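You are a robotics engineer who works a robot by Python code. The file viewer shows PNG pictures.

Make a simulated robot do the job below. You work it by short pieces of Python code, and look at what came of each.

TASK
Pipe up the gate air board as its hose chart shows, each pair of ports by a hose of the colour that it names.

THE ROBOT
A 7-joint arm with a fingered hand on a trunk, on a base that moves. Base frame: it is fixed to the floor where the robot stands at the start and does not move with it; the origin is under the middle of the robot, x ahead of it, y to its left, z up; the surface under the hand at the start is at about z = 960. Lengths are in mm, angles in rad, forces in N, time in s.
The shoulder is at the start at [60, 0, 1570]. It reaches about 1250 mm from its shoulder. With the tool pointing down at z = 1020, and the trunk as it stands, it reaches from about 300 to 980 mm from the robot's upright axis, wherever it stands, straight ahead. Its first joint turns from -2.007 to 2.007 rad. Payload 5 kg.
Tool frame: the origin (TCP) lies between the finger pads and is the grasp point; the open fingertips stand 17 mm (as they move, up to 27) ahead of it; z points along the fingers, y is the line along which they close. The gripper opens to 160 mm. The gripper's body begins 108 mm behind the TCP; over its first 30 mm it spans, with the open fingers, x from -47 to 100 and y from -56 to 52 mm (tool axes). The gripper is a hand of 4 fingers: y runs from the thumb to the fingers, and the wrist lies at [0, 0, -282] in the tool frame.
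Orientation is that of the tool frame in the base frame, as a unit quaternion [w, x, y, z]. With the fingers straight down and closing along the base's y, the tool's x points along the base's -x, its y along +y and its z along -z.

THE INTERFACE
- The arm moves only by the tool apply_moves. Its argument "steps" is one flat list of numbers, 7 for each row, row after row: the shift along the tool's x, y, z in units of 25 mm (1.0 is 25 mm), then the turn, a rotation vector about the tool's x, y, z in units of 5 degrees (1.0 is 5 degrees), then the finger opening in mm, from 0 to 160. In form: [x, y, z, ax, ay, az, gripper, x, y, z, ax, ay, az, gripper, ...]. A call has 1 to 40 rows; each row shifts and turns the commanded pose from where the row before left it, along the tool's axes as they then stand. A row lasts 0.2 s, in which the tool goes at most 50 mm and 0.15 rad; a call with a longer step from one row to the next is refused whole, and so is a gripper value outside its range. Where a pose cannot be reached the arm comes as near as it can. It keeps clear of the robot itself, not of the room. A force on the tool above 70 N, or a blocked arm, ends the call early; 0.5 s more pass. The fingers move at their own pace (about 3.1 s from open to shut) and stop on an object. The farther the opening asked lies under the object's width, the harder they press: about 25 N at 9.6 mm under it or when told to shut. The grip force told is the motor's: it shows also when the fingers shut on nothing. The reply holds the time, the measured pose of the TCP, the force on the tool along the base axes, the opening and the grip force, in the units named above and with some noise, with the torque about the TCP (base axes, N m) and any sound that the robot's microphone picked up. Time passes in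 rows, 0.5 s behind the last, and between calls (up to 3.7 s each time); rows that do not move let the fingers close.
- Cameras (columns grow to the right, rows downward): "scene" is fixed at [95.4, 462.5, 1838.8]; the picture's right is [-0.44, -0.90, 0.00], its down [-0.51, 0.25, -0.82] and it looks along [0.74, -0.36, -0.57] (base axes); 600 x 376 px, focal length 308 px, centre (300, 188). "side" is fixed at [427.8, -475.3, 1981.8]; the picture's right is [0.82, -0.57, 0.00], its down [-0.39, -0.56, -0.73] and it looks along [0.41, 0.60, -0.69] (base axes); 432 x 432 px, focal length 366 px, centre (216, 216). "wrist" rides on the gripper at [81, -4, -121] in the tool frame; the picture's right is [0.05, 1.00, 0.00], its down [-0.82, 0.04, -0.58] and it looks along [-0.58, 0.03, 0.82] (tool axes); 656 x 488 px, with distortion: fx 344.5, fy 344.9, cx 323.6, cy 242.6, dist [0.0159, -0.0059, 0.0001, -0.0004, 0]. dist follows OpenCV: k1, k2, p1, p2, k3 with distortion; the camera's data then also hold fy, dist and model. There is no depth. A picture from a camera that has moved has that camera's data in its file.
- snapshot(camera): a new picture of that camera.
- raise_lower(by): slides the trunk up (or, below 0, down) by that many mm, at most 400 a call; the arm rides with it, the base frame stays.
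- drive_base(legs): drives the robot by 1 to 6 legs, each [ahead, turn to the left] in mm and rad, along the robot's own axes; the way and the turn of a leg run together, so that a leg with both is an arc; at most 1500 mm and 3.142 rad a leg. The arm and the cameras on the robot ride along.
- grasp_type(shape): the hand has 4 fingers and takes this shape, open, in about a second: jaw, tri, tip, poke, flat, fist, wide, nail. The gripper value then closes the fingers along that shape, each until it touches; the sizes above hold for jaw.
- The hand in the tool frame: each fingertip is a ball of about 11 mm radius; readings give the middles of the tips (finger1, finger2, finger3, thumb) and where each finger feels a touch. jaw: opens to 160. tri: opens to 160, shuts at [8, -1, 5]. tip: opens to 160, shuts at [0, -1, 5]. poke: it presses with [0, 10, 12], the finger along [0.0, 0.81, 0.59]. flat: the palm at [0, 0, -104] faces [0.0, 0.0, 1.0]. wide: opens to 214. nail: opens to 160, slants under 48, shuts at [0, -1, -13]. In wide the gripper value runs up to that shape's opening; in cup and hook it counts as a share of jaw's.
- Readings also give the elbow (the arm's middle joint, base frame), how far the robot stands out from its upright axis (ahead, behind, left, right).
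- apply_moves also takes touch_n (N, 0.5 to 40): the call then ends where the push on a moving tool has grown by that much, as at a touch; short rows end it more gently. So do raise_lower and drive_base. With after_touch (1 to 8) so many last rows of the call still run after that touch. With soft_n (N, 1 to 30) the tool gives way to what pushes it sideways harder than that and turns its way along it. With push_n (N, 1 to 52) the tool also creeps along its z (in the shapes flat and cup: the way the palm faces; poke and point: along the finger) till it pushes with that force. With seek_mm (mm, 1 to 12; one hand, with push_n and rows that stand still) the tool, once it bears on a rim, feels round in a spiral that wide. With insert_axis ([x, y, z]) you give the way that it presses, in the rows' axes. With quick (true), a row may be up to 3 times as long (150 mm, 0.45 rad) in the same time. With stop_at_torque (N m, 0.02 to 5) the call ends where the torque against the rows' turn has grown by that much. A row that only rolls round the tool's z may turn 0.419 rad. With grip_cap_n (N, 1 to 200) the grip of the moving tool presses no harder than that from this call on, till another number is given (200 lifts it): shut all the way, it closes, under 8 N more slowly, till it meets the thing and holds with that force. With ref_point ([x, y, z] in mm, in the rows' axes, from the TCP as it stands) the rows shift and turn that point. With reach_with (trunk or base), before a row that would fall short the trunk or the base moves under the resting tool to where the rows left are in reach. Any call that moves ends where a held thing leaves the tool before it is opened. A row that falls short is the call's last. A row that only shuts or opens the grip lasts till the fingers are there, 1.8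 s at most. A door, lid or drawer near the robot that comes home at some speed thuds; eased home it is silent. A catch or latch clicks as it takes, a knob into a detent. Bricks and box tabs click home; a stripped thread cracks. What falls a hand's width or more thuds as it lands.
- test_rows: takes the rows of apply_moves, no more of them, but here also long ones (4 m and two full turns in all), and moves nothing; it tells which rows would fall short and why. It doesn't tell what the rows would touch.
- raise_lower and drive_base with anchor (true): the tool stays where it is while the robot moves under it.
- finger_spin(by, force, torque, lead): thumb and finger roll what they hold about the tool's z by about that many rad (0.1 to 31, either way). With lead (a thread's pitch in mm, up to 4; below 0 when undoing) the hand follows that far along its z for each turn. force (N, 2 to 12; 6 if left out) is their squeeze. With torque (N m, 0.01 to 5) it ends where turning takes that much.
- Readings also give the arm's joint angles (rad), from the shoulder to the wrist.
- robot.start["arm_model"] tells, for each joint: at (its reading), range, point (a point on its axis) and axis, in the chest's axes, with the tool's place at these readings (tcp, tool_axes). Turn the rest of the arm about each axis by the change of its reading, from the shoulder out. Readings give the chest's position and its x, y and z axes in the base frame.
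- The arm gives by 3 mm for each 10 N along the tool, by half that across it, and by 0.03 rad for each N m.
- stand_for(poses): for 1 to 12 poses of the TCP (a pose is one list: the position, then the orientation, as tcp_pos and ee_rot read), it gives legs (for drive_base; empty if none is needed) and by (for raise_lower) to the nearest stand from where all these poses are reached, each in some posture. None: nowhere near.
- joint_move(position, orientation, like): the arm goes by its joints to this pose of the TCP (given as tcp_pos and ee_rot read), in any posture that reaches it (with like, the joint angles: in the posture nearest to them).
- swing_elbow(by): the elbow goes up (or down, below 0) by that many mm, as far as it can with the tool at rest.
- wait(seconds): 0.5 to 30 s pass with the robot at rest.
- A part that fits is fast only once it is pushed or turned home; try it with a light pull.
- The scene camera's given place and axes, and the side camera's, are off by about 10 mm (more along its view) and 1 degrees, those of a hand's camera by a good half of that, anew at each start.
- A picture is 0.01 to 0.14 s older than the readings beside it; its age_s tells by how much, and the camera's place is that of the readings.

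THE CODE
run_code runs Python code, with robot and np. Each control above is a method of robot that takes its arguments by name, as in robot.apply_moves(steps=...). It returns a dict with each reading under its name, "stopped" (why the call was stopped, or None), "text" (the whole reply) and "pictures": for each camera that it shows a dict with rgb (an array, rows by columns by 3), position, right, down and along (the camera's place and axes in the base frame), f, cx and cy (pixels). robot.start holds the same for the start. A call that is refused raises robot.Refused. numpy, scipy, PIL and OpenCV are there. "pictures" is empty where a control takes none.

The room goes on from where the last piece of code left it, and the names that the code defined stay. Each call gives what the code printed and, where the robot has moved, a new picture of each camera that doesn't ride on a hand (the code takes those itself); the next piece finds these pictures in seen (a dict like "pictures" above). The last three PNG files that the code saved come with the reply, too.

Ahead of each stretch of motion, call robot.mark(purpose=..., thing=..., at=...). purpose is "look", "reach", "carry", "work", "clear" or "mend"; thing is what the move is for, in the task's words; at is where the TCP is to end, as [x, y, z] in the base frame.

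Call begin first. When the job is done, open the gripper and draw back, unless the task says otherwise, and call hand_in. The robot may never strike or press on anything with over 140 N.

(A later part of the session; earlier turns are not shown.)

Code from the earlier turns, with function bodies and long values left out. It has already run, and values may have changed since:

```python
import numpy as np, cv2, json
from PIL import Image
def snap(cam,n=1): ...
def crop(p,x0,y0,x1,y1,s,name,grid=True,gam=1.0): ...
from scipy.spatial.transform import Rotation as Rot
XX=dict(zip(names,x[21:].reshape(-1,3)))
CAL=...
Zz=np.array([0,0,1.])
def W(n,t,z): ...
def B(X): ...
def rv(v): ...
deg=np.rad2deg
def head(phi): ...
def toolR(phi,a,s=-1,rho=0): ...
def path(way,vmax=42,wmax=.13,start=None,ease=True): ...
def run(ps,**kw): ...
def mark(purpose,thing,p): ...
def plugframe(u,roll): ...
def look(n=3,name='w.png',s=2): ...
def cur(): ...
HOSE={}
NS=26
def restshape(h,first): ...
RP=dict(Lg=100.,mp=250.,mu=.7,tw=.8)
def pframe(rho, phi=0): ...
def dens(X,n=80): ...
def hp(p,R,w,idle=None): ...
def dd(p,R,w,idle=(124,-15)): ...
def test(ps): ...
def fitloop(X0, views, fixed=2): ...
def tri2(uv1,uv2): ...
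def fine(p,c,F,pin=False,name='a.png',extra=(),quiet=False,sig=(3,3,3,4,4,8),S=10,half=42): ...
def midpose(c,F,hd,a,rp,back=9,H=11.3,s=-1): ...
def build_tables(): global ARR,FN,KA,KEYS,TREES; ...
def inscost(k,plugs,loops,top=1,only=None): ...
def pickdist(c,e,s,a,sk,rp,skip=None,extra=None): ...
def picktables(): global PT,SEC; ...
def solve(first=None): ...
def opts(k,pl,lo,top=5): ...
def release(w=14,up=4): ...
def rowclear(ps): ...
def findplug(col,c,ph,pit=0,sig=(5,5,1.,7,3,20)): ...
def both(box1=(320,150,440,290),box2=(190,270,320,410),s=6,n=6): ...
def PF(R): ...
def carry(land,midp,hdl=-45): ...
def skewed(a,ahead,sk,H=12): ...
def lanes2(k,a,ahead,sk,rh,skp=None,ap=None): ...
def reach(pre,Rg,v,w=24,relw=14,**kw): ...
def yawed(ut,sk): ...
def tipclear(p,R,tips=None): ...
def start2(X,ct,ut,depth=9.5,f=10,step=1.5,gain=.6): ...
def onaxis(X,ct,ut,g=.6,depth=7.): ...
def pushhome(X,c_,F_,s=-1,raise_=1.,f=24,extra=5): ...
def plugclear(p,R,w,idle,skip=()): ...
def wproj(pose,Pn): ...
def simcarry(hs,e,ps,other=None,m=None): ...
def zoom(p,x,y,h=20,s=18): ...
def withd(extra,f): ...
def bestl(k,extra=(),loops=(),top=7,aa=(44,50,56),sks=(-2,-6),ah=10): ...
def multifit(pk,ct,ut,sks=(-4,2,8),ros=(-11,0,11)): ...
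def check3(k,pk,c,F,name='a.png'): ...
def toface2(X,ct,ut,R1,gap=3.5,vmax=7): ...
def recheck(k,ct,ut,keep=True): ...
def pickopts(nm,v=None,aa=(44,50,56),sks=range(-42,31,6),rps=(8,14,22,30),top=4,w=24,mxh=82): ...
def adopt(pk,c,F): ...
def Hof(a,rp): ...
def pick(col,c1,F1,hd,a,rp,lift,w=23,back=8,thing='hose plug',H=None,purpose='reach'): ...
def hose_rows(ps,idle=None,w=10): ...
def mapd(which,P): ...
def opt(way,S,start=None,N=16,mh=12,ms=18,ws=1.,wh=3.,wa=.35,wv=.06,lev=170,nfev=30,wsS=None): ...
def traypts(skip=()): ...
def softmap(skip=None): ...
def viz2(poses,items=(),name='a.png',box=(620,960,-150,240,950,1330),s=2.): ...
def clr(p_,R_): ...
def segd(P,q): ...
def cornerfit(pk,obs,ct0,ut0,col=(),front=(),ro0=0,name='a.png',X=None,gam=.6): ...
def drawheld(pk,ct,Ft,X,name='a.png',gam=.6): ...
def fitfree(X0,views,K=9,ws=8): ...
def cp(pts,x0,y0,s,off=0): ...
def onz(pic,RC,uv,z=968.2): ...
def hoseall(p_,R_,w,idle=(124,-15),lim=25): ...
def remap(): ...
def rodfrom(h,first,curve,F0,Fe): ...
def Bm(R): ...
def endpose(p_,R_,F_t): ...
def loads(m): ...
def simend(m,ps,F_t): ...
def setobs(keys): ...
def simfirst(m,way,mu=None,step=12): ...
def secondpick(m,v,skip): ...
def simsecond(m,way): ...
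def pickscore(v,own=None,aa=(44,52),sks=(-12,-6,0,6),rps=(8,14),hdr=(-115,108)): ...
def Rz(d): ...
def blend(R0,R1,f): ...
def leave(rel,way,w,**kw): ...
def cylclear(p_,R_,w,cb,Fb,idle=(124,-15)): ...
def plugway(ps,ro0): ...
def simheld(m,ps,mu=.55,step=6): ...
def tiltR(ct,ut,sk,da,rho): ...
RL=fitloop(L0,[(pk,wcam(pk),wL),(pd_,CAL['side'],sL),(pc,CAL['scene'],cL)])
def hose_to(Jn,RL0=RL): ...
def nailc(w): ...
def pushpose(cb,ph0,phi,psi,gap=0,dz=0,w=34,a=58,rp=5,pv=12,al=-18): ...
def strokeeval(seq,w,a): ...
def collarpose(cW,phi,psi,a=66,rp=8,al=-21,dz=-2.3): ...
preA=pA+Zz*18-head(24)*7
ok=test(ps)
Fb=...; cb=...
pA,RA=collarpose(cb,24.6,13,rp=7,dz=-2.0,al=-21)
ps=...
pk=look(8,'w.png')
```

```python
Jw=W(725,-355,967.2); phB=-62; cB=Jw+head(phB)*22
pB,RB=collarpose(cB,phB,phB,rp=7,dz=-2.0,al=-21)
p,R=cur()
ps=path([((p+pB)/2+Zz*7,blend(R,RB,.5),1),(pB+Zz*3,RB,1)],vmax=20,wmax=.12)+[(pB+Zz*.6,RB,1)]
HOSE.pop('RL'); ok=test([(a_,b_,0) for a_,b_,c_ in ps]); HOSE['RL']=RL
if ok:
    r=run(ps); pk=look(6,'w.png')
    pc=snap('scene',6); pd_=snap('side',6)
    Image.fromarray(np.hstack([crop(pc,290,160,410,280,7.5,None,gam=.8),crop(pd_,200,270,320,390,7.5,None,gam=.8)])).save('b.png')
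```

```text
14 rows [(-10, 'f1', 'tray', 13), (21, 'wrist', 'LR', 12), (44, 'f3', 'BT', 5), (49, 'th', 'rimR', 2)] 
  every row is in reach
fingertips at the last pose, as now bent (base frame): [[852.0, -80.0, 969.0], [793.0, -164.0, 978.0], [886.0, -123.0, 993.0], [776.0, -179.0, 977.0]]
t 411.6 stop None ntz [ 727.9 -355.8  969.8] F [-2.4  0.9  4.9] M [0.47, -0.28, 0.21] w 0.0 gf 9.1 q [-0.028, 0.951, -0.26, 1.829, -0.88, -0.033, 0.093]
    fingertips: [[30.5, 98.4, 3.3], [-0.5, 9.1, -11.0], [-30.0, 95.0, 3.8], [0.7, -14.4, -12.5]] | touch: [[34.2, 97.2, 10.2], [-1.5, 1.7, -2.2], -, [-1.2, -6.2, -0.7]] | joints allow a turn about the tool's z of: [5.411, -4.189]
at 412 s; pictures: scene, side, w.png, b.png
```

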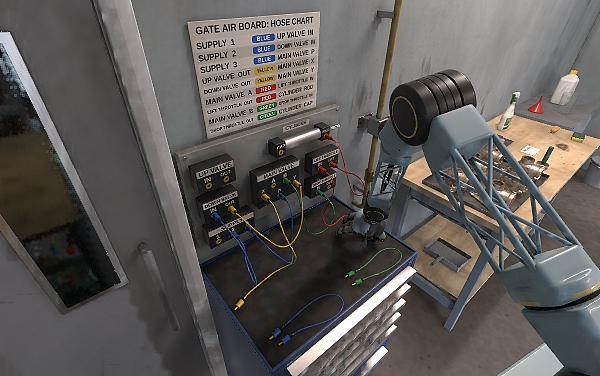

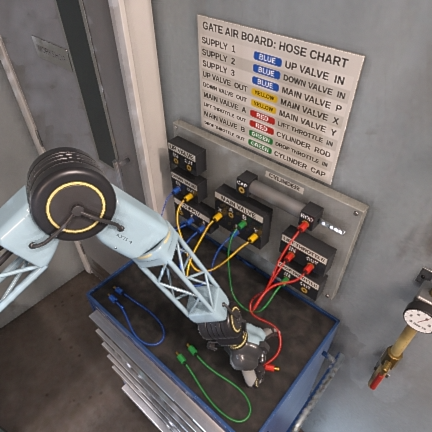

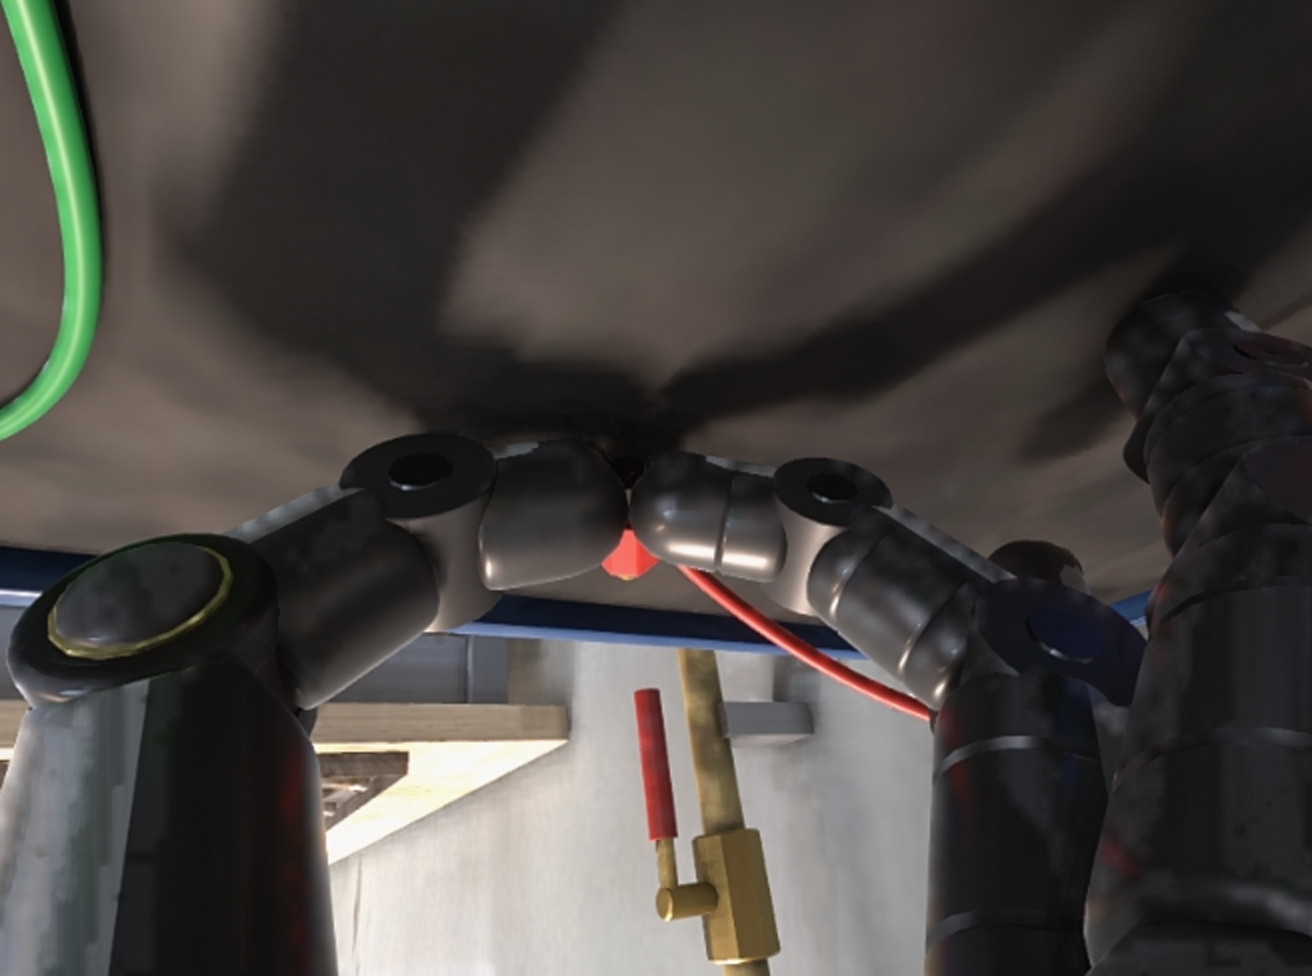

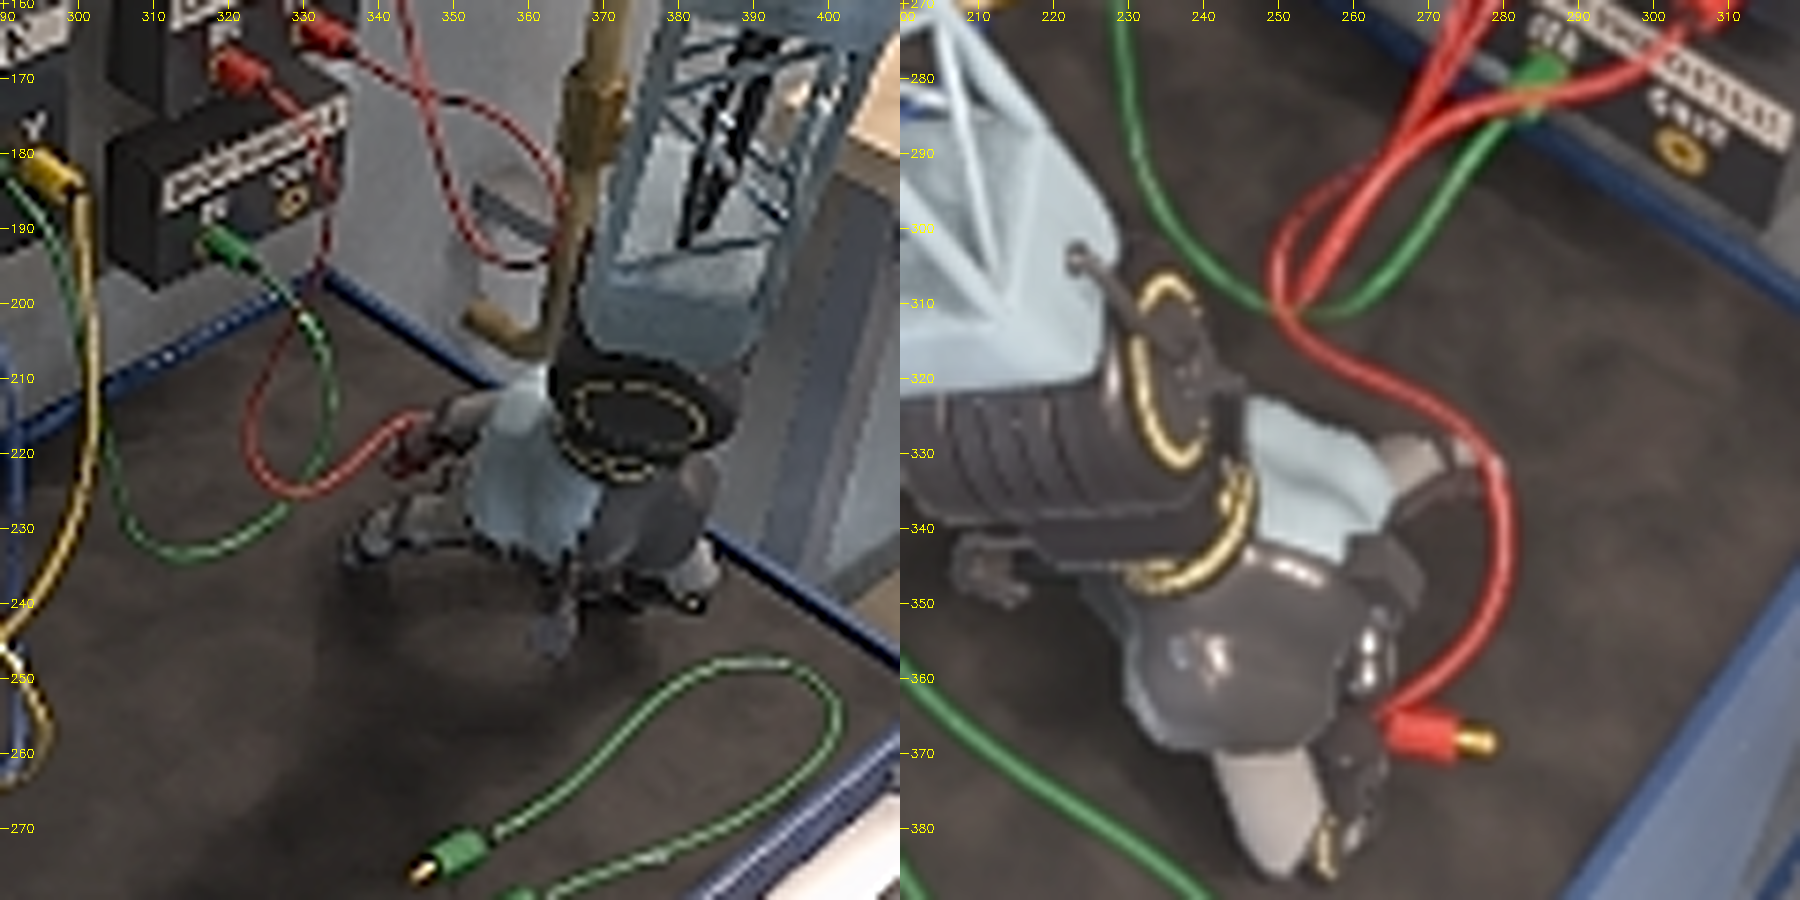

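```python
p,R=cur(); R2=toolR(-62,64,-1,4); lat=head(-152)
ps=[(p-Zz*1.5,R,8),(p-Zz*1.5,R,18),(p+Zz*5-head(-62)*3,R,18),(p+Zz*11-head(-62)*6+lat*3,blend(R,R2,.5),18)]
ps+=path([(p+Zz*14-head(-62)*10+lat*40,R2,18),(p+Zz*24-head(-62)*10+lat*66,R2,20)],start=ps[-1][:2],vmax=16)
ps=[(a_,b_,c_ if i<2 else 18) for i,(a_,b_,c_) in enumerate(ps)]
HOSE.pop('RL'); ok=test(ps); HOSE['RL']=RL
if ok:
    r=run(ps); pk=look(6,'w.png')
    pc=snap('scene',8); pd_=snap('side',8)
    Image.fromarray(np.hstack([crop(pc,290,160,410,280,7.5,None,gam=.8),crop(pd_,200,270,320,390,7.5,None,gam=.8)])).save('b.png')
```

```text
10 rows [(16, 'f1', 'tray', 0), (23, 'wrist', 'LR', 0), (40, 'f1', 'BT', 3), (53, 'th', 'rimR', 8)] 
  every row is in reach
fingertips at the last pose, as now bent (base frame): [[792.0, -124.0, 982.0], [738.0, -199.0, 1002.0], [824.0, -168.0, 1007.0], [720.0, -214.0, 1003.0]]
t 414.7 stop None ntz [ 665.  -376.6  991.3] F [-0.3  0.3  0. ] M [-0.01, 0.0, -0.01] w 18.3 gf 0.1 q [-0.141, 0.918, -0.436, 1.955, -0.852, -0.089, 0.087]
    fingertips: [[30.2, 123.8, -15.5], [0.2, 20.3, -11.9], [-29.7, 122.1, -13.2], [0.1, -22.2, -14.1]] | joints allow a turn about the tool's z of: [5.411, -4.189]
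at 415 s; pictures: scene, side, w.png, b.png
```

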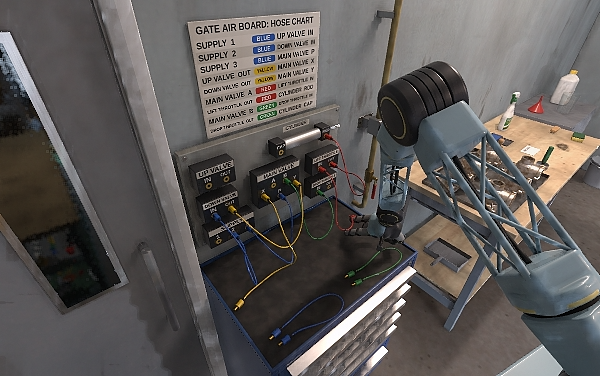

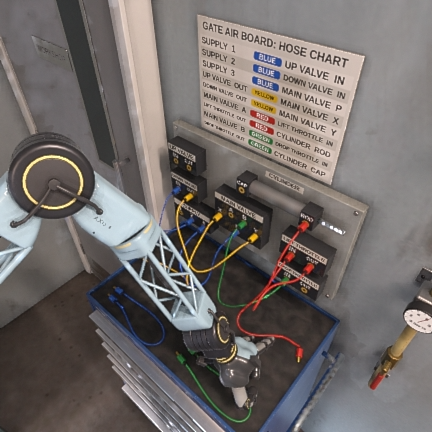

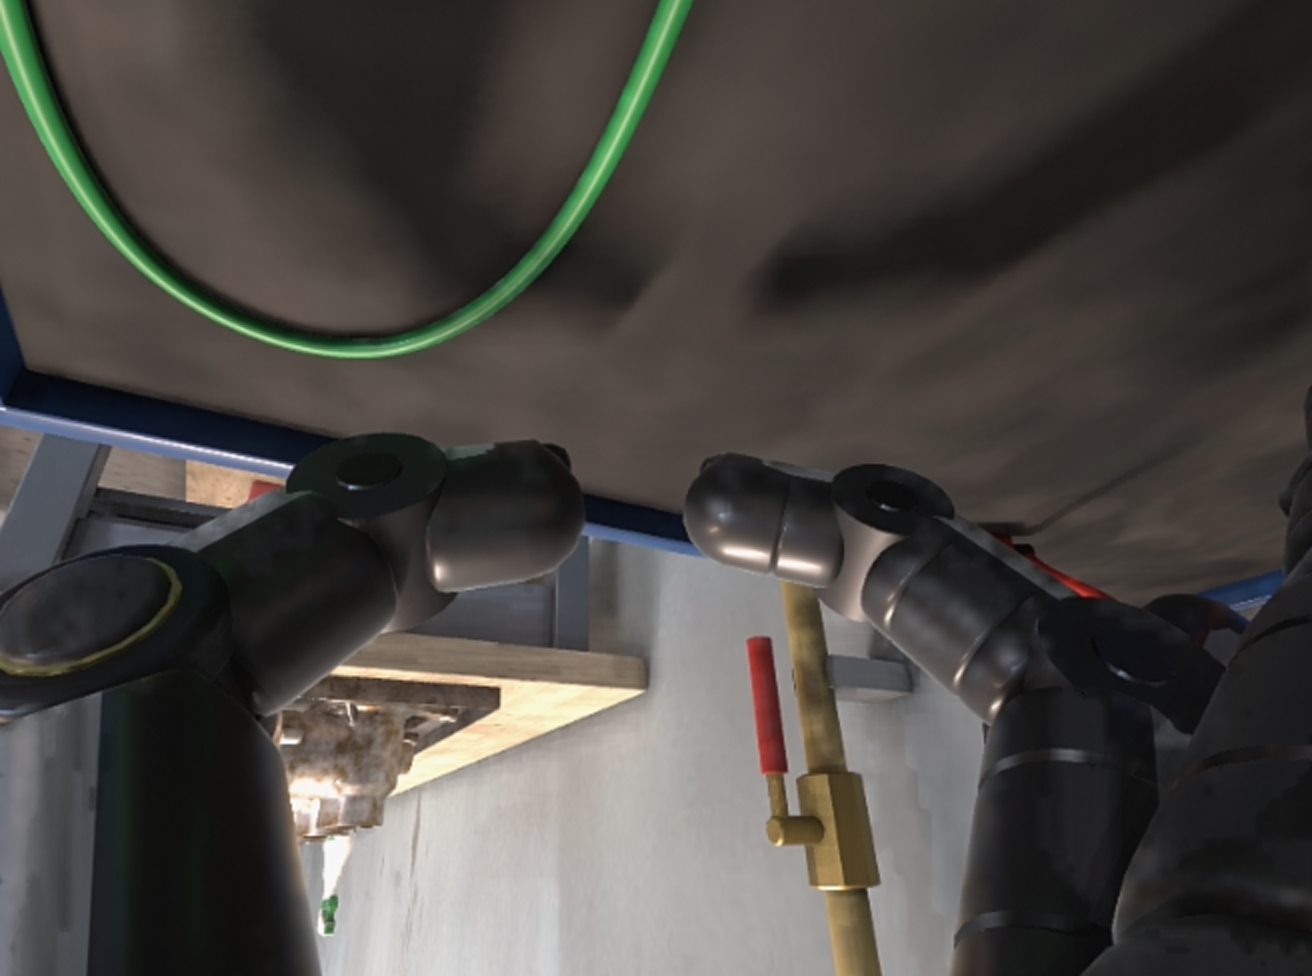

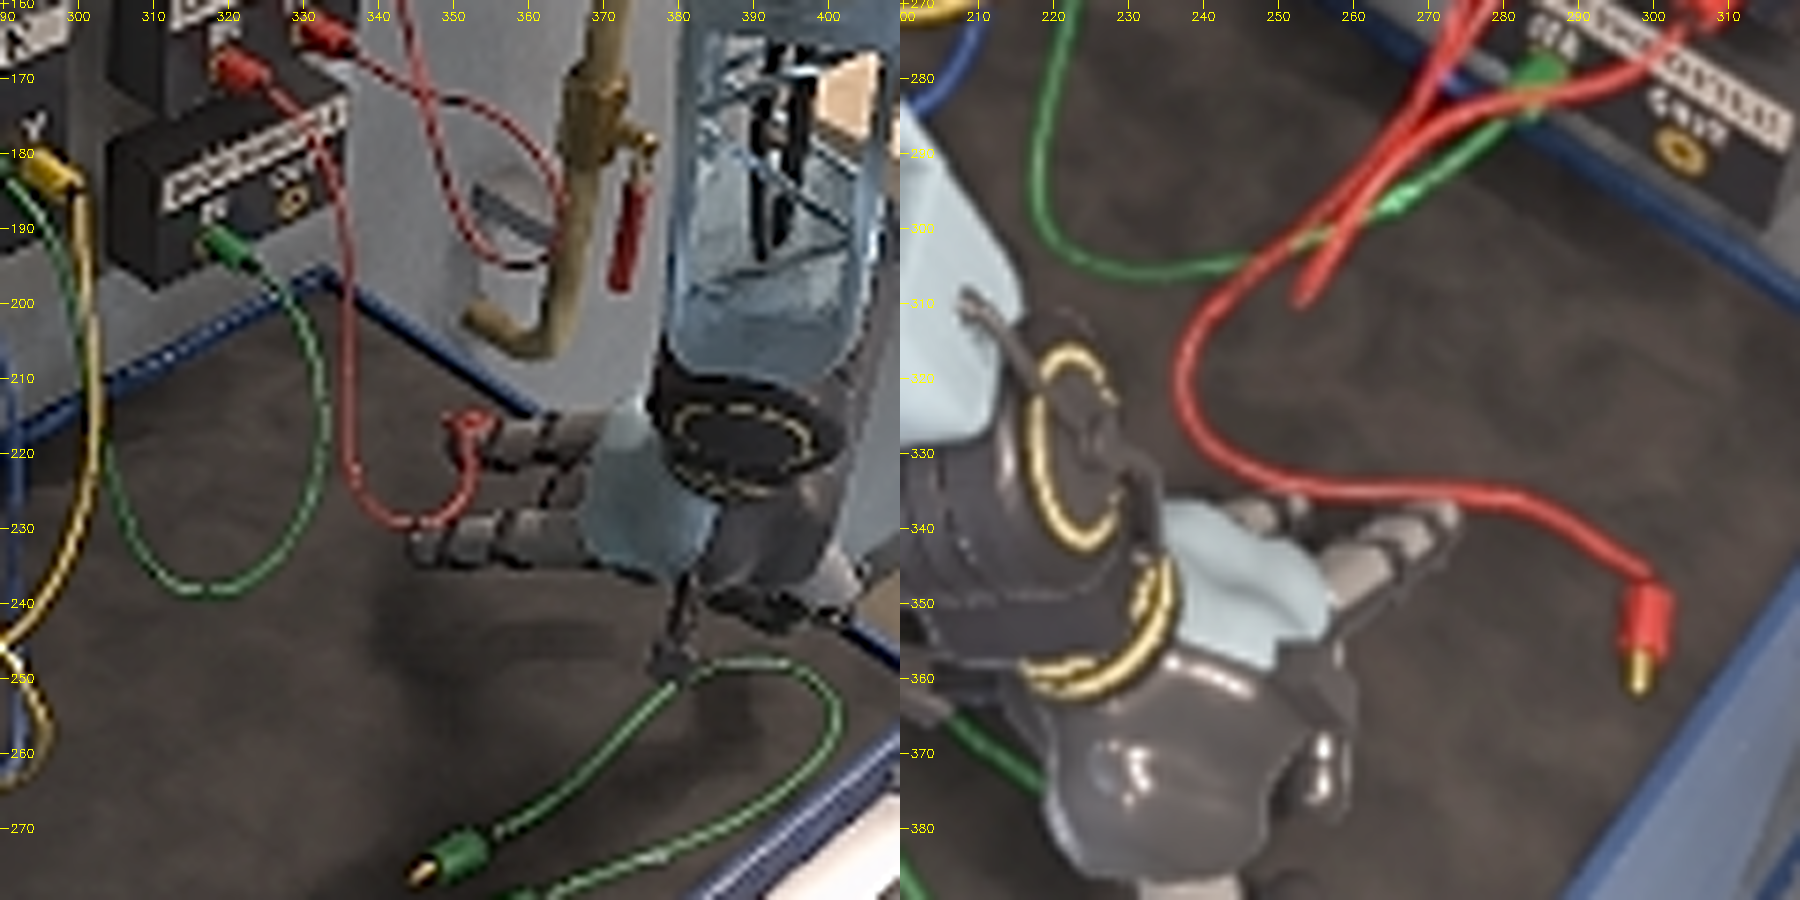

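```python
pc=snap('scene',16); pd_=snap('side',16)
A_=onz(pd_,CAL['side'],cp([(1645,615)],200,270,7.5,900)[0],967); B_=onz(pd_,CAL['side'],cp([(1638,685)],200,270,7.5,900)[0],967); print(A_.round(),B_.round(),deg(np.arctan2(*(B_-A_)[1::-1])).round())
print(tri2(cp([(468,422)],290,160,7.5)[0],cp([(1645,615)],200,270,7.5,900)[0]))
Jn=onz(pd_,CAL['side'],cp([(1648,572)],200,270,7.5,900)[0],967); print(Jn.round())
sL=cp([(1440,40),(1390,130),(1320,205),(1250,265),(1200,320),(1183,380),(1200,435),(1250,472),(1330,490),(1420,492),(1510,500),(1580,530),(1630,563)],200,270,7.5,900)
cL=cp([(275,92),(315,140),(340,210),(349,300),(349,400),(350,470),(370,510),(405,525),(440,515),(468,480),(472,445)],290,160,7.5)
L0=np.array([[895,-283,1213],[850,-280,1185],[815,-265,1135],[780,-245,1085],[750,-250,1045],[765,-300,1020],[805,-355,995],Jn],float)
RL=fitloop(L0,[(pd_,CAL['side'],sL),(pc,CAL['scene'],cL)]); print(RL[::4].round())
HOSE['RL']=RL; p,R=cur(); print(hoseall(p,R,18)); viz2([(p,R,18,(124,-15))],[],s=1.3,name='a.png',box=(560,960,-470,0,950,1400))
Image.fromarray(np.hstack([crop(pc,330,200,375,245,18,None,gam=.8),crop(pd_,262,325,307,370,18,None,gam=.8)])).save('b.png')
```

```text
[ 829. -411.  967.] [ 804. -424.  967.] -153.0
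[ 835. -410.  964.]
[ 845. -403.  967.]
rms px 0.22 length 469.0
[[ 895. -283. 1213.]
 [ 872. -280. 1214.]
 [ 854. -279. 1204.]
 [ 839. -278. 1187.]
 [ 826. -275. 1167.]
 [ 815. -269. 1145.]
 [ 804. -261. 1124.]
 [ 794. -251. 1104.]
 [ 783. -242. 1084.]
 [ 771. -237. 1068.]
 [ 759. -238. 1056.]
 [ 747. -246. 1048.]
 [ 741. -262. 1045.]
 [ 743. -283. 1043.]
 [ 754. -306. 1041.]
 [ 771. -326. 1039.]
 [ 790. -343. 1033.]
 [ 807. -359. 1021.]
 [ 822. -374. 1004.]
 [ 835. -389.  985.]]
{'RL': (-4, 'f3')}
at 415 s; pictures: a.png, b.png
```

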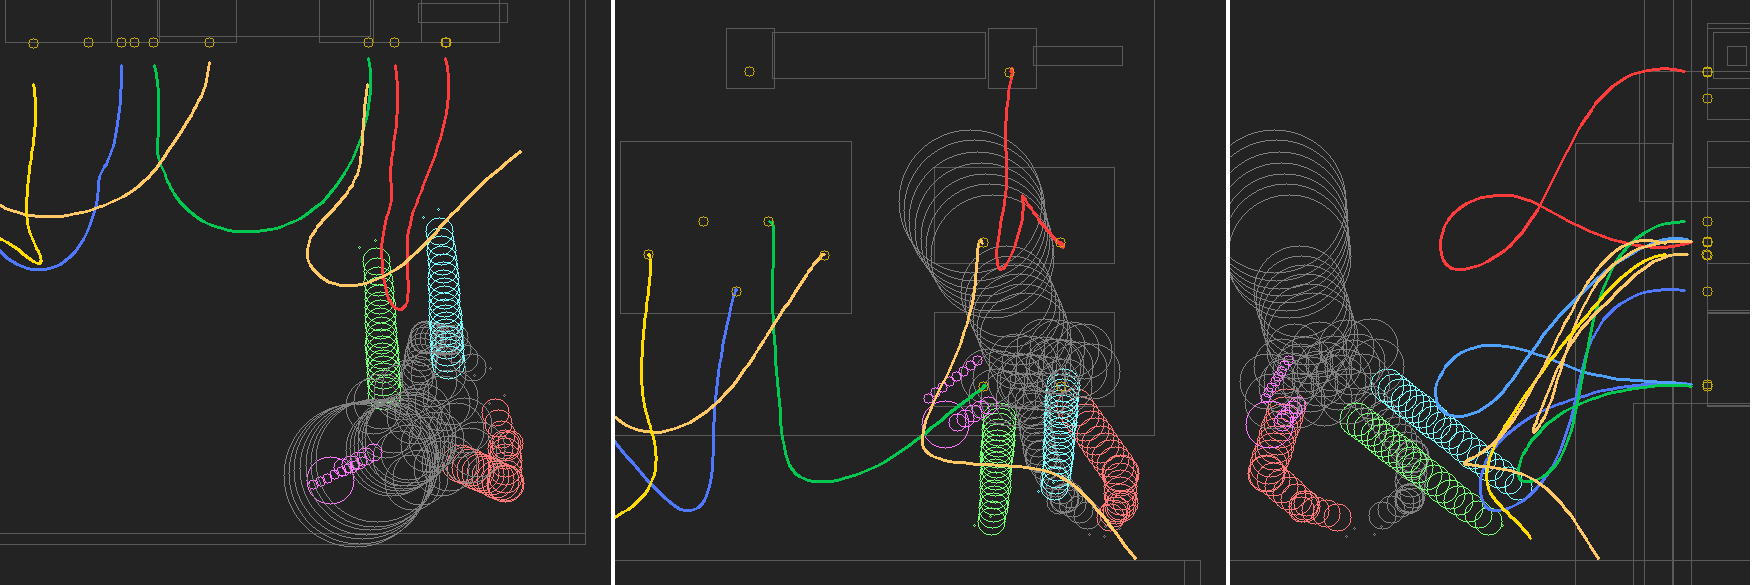

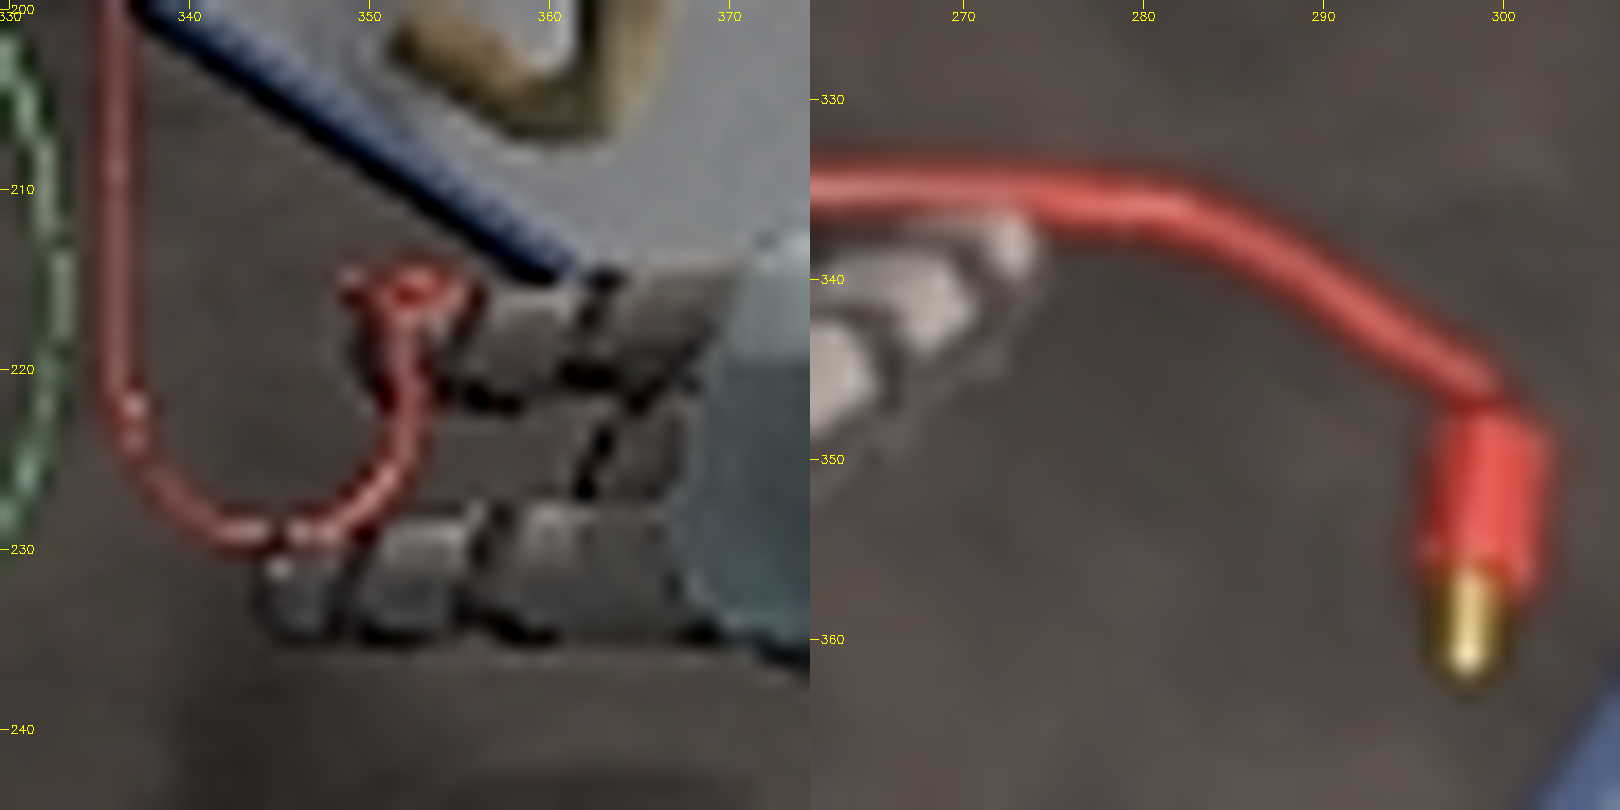

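```python
import inspect
pk=look(4,'w.png')
sc=snap('scene',6); sd=snap('side',6)
crop(sc,150,60,450,330,4,'sc.png',grid=False); crop(sd,100,100,432,432,3,'sd.png',grid=False)
```

```text
at 415 s; pictures: w.png, sc.png, sd.png
```

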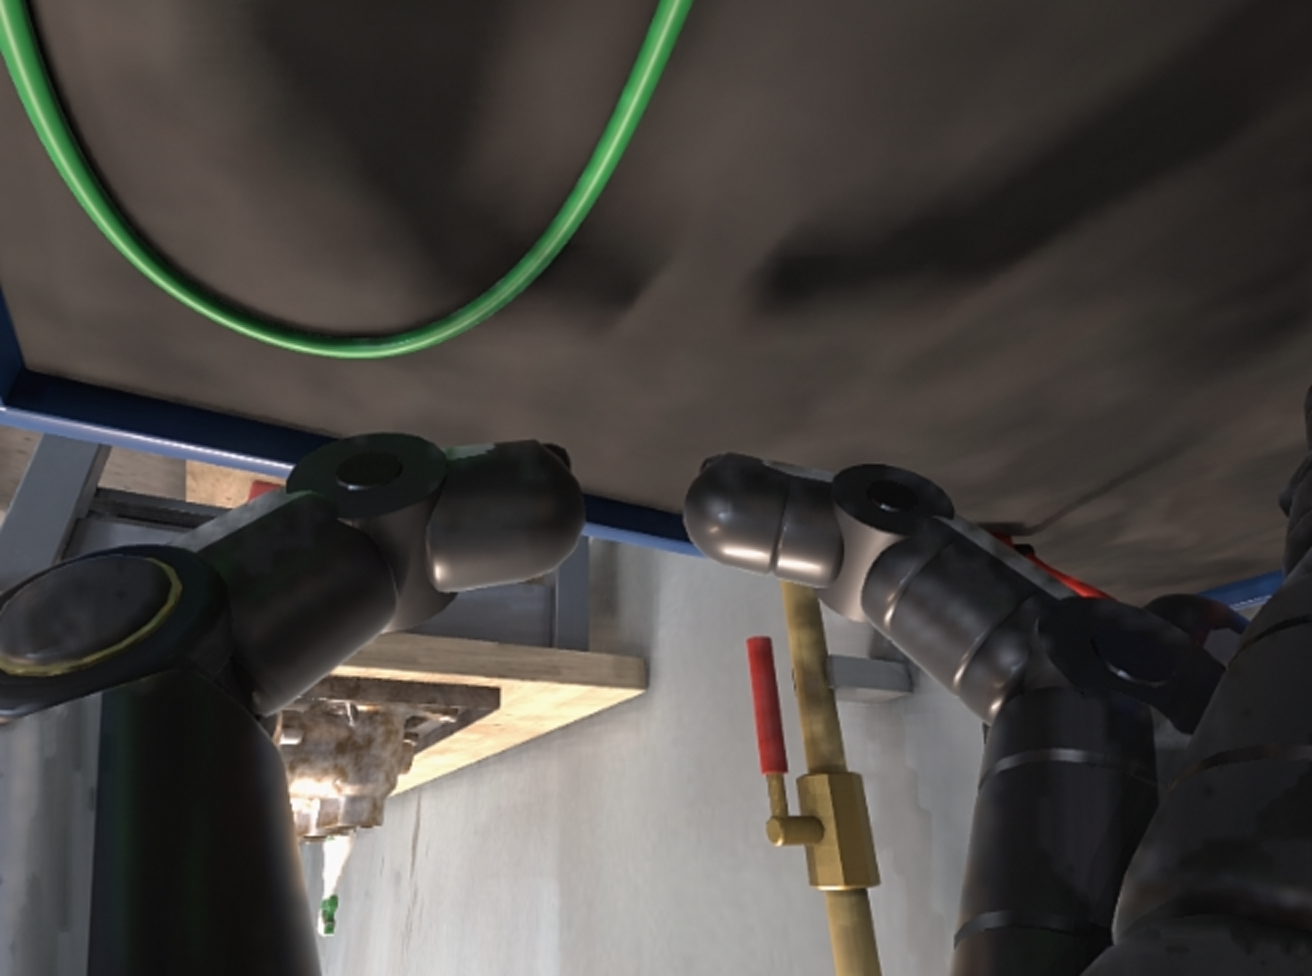

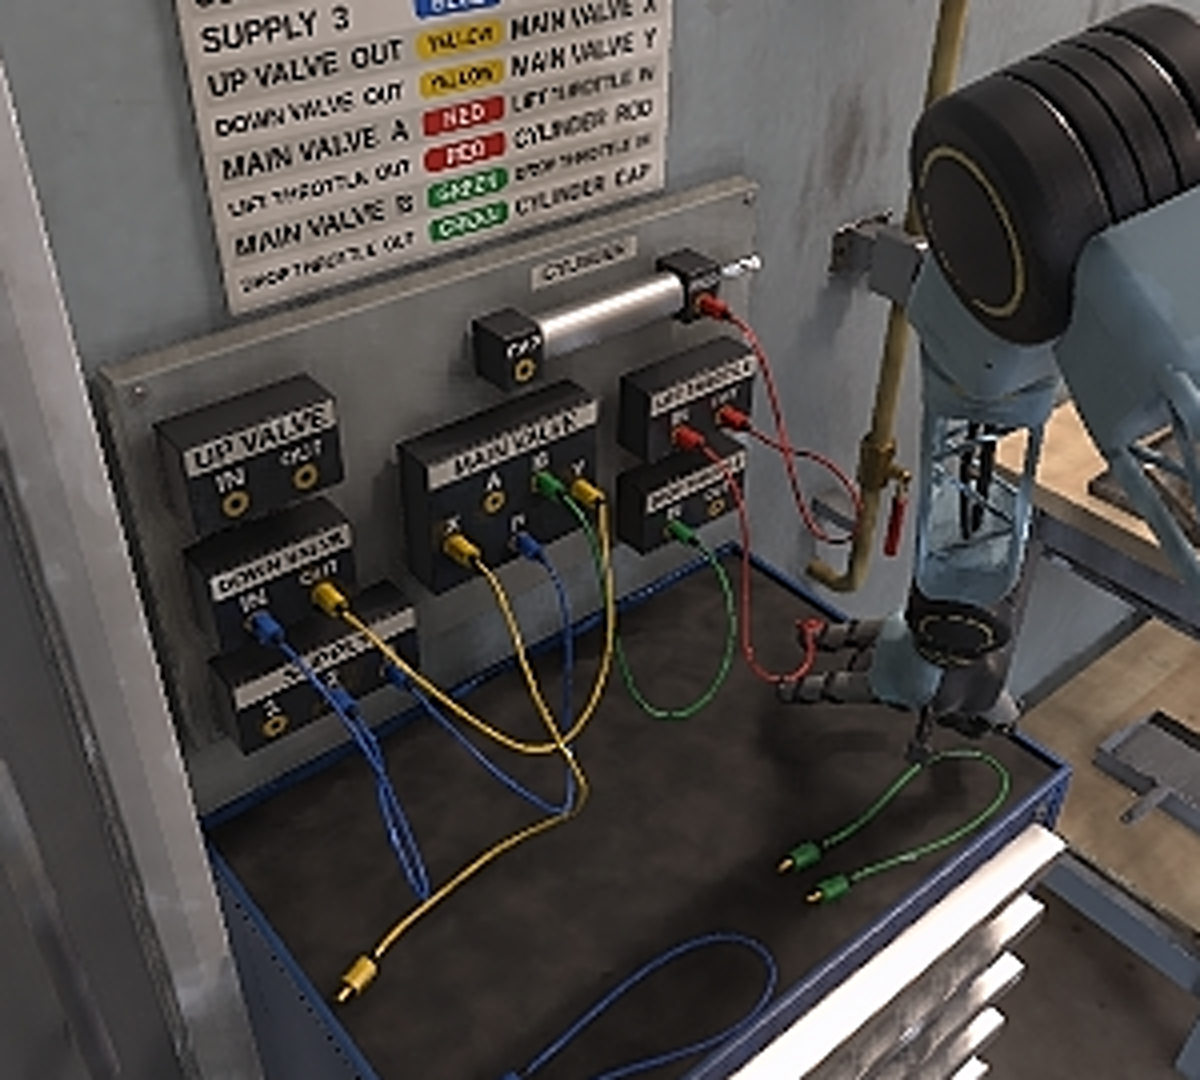

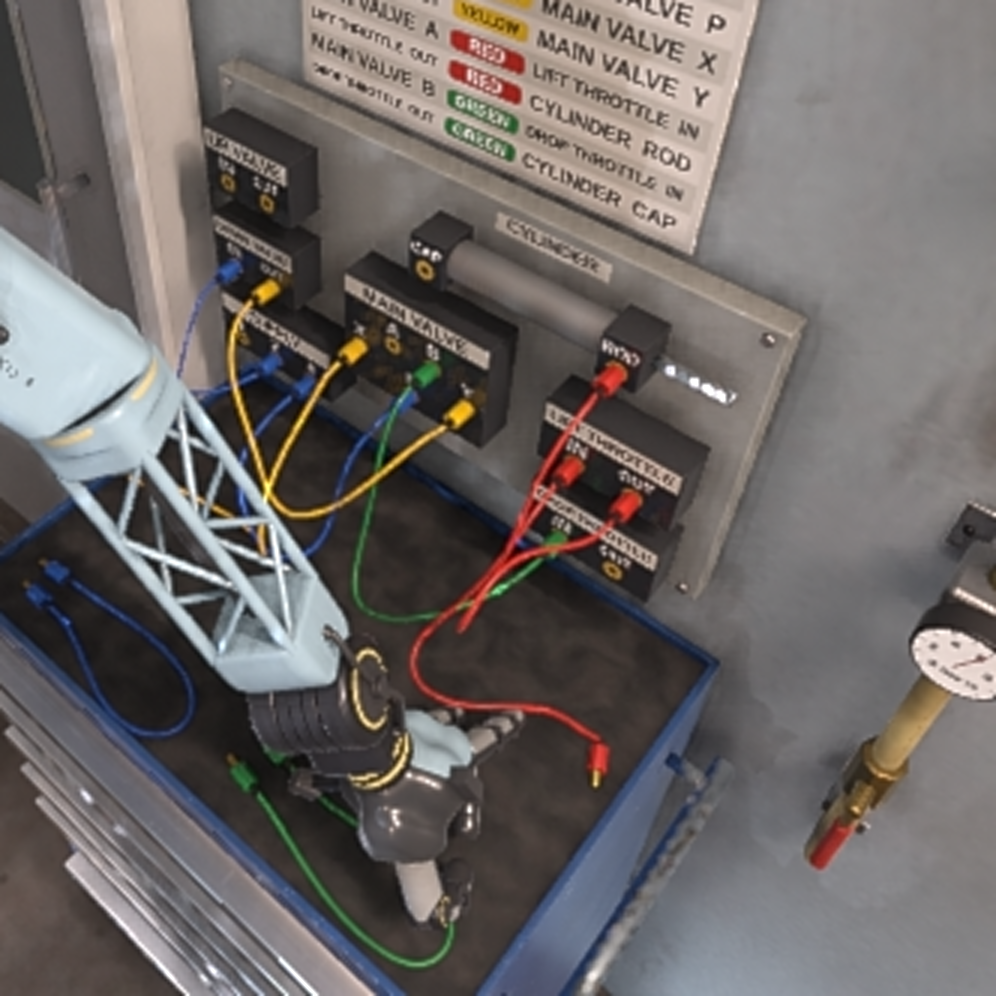

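```python
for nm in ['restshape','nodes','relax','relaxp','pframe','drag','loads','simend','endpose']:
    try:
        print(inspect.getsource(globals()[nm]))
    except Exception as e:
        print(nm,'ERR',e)
print(RP,NS); print(HOSE['RL'][::4].round()); print({k:np.linalg.norm(np.diff(v,axis=0),axis=1).sum().round() for k,v in HOSE.items()}); print({k:B(v).round(1) for k,v in XX.items()})
```

```text
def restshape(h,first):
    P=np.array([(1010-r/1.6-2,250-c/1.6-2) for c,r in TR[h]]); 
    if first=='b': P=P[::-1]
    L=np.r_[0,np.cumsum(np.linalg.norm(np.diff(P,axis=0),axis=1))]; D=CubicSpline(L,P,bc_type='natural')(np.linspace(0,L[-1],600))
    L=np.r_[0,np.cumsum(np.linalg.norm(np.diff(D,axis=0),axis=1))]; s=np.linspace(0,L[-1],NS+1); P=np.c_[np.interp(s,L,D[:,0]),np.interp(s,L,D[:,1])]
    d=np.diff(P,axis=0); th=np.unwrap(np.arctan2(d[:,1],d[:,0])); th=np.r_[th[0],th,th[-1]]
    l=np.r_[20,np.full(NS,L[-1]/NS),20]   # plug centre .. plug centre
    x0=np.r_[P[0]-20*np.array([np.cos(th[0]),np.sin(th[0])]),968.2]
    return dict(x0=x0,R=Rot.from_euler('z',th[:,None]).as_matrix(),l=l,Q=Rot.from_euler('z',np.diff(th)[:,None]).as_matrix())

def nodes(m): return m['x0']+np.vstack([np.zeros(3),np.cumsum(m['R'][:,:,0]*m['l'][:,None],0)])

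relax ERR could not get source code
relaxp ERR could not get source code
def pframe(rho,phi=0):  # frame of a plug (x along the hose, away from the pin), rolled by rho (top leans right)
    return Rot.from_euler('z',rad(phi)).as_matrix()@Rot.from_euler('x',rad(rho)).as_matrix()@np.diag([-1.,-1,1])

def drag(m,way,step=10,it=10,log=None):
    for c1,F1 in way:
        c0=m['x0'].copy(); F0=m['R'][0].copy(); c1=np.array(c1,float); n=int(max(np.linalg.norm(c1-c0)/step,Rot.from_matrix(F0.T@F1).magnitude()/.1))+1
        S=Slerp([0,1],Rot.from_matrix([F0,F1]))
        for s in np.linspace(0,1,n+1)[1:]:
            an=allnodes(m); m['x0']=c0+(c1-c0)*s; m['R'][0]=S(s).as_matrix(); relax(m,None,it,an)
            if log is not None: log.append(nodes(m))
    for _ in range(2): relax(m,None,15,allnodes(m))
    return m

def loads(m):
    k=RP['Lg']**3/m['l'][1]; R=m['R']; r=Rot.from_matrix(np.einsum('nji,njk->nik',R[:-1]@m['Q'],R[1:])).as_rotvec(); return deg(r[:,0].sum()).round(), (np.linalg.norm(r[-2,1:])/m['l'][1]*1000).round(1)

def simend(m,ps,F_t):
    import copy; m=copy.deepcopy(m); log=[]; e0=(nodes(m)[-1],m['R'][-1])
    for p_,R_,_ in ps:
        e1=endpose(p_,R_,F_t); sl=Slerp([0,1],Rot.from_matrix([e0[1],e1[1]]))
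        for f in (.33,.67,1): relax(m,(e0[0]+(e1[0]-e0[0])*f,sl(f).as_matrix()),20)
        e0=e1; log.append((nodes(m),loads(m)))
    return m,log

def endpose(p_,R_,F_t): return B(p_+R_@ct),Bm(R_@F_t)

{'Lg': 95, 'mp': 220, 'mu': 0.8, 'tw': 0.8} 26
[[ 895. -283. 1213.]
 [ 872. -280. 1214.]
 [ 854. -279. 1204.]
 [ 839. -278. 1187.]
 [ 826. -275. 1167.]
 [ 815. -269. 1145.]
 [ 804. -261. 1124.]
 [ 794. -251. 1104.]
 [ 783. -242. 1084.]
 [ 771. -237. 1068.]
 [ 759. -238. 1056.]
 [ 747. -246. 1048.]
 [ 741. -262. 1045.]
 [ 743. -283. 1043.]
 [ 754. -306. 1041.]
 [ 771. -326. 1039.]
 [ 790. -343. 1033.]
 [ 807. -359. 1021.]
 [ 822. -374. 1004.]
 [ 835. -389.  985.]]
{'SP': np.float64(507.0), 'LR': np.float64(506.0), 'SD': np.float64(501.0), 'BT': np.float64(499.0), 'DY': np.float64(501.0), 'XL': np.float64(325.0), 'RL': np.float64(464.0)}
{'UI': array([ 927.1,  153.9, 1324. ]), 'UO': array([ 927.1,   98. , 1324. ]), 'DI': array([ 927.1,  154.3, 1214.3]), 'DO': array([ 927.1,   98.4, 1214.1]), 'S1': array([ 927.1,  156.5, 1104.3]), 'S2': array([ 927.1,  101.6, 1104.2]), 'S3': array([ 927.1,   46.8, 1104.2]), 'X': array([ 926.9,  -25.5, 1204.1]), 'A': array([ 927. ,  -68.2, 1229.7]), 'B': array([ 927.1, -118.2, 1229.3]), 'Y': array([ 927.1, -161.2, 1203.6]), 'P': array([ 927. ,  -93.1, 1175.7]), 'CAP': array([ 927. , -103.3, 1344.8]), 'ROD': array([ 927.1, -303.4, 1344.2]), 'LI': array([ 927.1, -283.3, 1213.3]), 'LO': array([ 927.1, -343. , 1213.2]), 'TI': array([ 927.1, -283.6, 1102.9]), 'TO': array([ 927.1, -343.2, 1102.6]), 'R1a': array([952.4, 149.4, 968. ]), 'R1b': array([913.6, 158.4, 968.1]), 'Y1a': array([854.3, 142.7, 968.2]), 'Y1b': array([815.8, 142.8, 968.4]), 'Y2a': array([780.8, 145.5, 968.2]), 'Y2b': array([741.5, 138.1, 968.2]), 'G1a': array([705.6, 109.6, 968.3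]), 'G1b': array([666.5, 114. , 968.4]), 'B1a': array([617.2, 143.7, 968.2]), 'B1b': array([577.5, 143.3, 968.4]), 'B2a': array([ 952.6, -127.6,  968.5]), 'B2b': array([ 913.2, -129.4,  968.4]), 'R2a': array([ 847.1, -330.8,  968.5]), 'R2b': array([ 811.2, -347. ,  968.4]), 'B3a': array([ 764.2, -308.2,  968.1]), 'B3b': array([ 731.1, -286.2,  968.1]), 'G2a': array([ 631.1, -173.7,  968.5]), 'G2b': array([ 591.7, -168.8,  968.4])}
at 415 s; pictures: none, as the robot has not moved
```

```python
from scipy.optimize import minimize
mR=restshape('R2','a'); lR=mR['l'][1]; K0=Rot.from_matrix(mR['Q']).as_rotvec()[:-1]   # rest turn at each of NS joints
print(lR*NS, deg(K0[:,2]).round())
def rodx(q,F0,x0):
    Rq=Rot.from_rotvec(q.reshape(-1,3)).as_matrix(); Rs=[];R_=F0
    for r_ in Rq: R_=R_@r_; Rs.append(R_)
    Rs=np.array(Rs); return x0+np.vstack([np.zeros(3),np.cumsum(Rs[:,:,0]*lR,0)]),Rs
def rodE(q,F0,x0,Lg,pin=None,balls=(),mp=110,rest=1.,tw=.8):
    X,Rs=rodx(q,F0,x0); k=Lg**3/lR; Q=q.reshape(-1,3); D=Q-K0*rest; wv=np.array([tw,1,1]); E=.5*k*(D*D*wv).sum(); G=k*D*wv
    f=np.zeros_like(X); f[:,2]+=lR; f[-1,2]+=mp-lR/2; E+=(f[:,2]*(X[:,2]-960)).sum()
    fl=np.full(len(X),962.); fl[-1]=967.2; pen=np.minimum(X[:,2]-fl,0); E+=.5*200*(pen**2).sum(); f[:,2]+=200*pen
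    for ax,lim,sg in ((1,-434,1),(0,984,-1)):
        pen=np.minimum(sg*(X[-1,ax]-lim),0); E+=.5*100*pen**2; f[-1,ax]+=100*pen*sg
    if pin is not None: d=X[-1,:2]-pin; E+=.5*30*d@d; f[-1,:2]+=30*d
    for c_,r_ in balls:
        Xm=np.vstack([X,(X[1:]+X[:-1])/2]); d=Xm-c_; L=np.linalg.norm(d,axis=1); pen=np.minimum(L-r_,0); E+=.5*30*(pen**2).sum(); g=30*pen[:,None]*d/L[:,None]; f+=g[:len(X)]; f[1:]+=g[len(X):]/2; f[:-1]+=g[len(X):]/2
    Fs=np.cumsum(f[::-1],0)[::-1][1:]; Ms=np.cumsum(np.cross(X,f)[::-1],0)[::-1][1:]-np.cross(X[:-1],Fs)
    m=np.einsum('nji,nj->ni',Rs,Ms); G=G+m+.5*np.cross(Q,m)+np.cross(Q,np.cross(Q,m))/6
    return E/1e3,G.ravel()/1e3
def rodsolve(q,*a,**kw):
    so=minimize(lambda y:rodE(y,*a,**kw),q,jac=True,method='L-BFGS-B',options=dict(maxiter=1500,maxcor=40,ftol=1e-13,gtol=1e-5)); return so.x,so.fun
def qfrom(curve,F0):
    C=dens(curve,400); L=np.r_[0,np.cumsum(np.linalg.norm(np.diff(C,axis=0),axis=1))]; s=np.linspace(0,L[-1],NS+1); P=np.array([np.interp(s,L,C[:,i]) for i in range(3)]).T; T=np.diff(P,axis=0); T/=np.linalg.norm(T,axis=1)[:,None]; R_=F0; q=[]
    for t_ in T:
        tl=R_.T@t_; ax=np.cross([1,0,0],tl); v=ax/(np.linalg.norm(ax)+1e-12)*np.arctan2(np.linalg.norm(ax),tl[0]); q.append(v); R_=R_@rv(v)
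    return np.ravel(q)
x0R=np.array([895.,-283.3,1213.3]); obs=HOSE['RL']; print(obs[-1].round(), len(obs))
res_=[]
for ro in range(-180,180,30):
    for Lg in (95,):
        F0=pframe(ro); q,E=rodsolve(qfrom(obs,F0),F0,x0R,Lg,pin=np.array([845.,-403]),balls=[(np.array([790,-343,1020.]),13),(np.array([781,-348,1024.]),13),(np.array([799,-338,1018.]),13)]); X,_=rodx(q,F0,x0R)
        d=np.linalg.norm(obs[:,None]-dens(X,300)[None],axis=2).min(1); print(ro,Lg,round(E,1),d.mean().round(1),(-30*(X[-1,:2]-[845,-403])).round(),X[[6,10,14,18,22]].round().tolist())
```

```text
454.8271489392045 [ 0.  0.  0.  0.  1.  1.  1.  1.  2.  5.  8. 18. 37. 43. 38. 23. 13.  5.  1. -2. -4. -6. -5. -1.  1.  1.]
[ 843. -400.  970.] 80
-180 95 67.7 32.5 [-30.  26.] [[828.0, -268.0, 1138.0], [795.0, -248.0, 1080.0], [799.0, -217.0, 1028.0], [834.0, -270.0, 1005.0], [842.0, -337.0, 987.0]]
-150 95 70.2 52.6 [20. 60.] [[851.0, -271.0, 1127.0], [862.0, -244.0, 1063.0], [842.0, -212.0, 1017.0], [820.0, -271.0, 999.0], [831.0, -338.0, 982.0]]
-120 95 68.5 51.2 [12. 64.] [[849.0, -267.0, 1128.0], [855.0, -236.0, 1066.0], [832.0, -209.0, 1016.0], [817.0, -271.0, 997.0], [831.0, -338.0, 982.0]]
-90 95 67.0 50.2 [ 5. 66.] [[846.0, -263.0, 1130.0], [847.0, -230.0, 1069.0], [825.0, -207.0, 1015.0], [817.0, -271.0, 995.0], [832.0, -338.0, 981.0]]
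-60 95 65.7 49.4 [-1. 68.] [[843.0, -261.0, 1132.0], [840.0, -225.0, 1072.0], [820.0, -206.0, 1015.0], [818.0, -271.0, 994.0], [833.0, -338.0, 981.0]]
-30 95 64.6 48.7 [-6. 68.] [[840.0, -259.0, 1133.0], [832.0, -222.0, 1075.0], [816.0, -206.0, 1016.0], [820.0, -270.0, 993.0], [834.0, -338.0, 981.0]]
0 95 63.8 47.7 [-10.  66.] [[838.0, -258.0, 1135.0], [825.0, -222.0, 1077.0], [815.0, -206.0, 1016.0], [824.0, -270.0, 993.0], [836.0, -338.0, 982.0]]
30 95 63.3 46.2 [-14.  63.] [[835.0, -258.0, 1136.0], [818.0, -223.0, 1079.0], [813.0, -206.0, 1018.0], [827.0, -269.0, 994.0], [838.0, -338.0, 982.0]]
60 95 63.2 44.0 [-17.  58.] [[833.0, -259.0, 1137.0], [813.0, -226.0, 1080.0], [812.0, -208.0, 1019.0], [831.0, -269.0, 996.0], [840.0, -337.0, 983.0]]
90 95 63.6 41.4 [-20.  52.] [[831.0, -261.0, 1138.0], [807.0, -230.0, 1080.0], [810.0, -209.0, 1021.0], [833.0, -269.0, 998.0], [841.0, -337.0, 984.0]]
120 95 64.4 38.4 [-24.  44.] [[830.0, -263.0, 1138.0], [803.0, -235.0, 1080.0], [808.0, -211.0, 1023.0], [834.0, -269.0, 1000.0], [842.0, -337.0, 985.0]]
150 95 65.8 35.4 [-27.  35.] [[829.0, -265.0, 1138.0], [799.0, -241.0, 1080.0], [804.0, -214.0, 1025.0], [835.0, -270.0, 1002.0], [842.0, -337.0, 986.0]]
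at 415 s; pictures: none, as the robot has not moved
```

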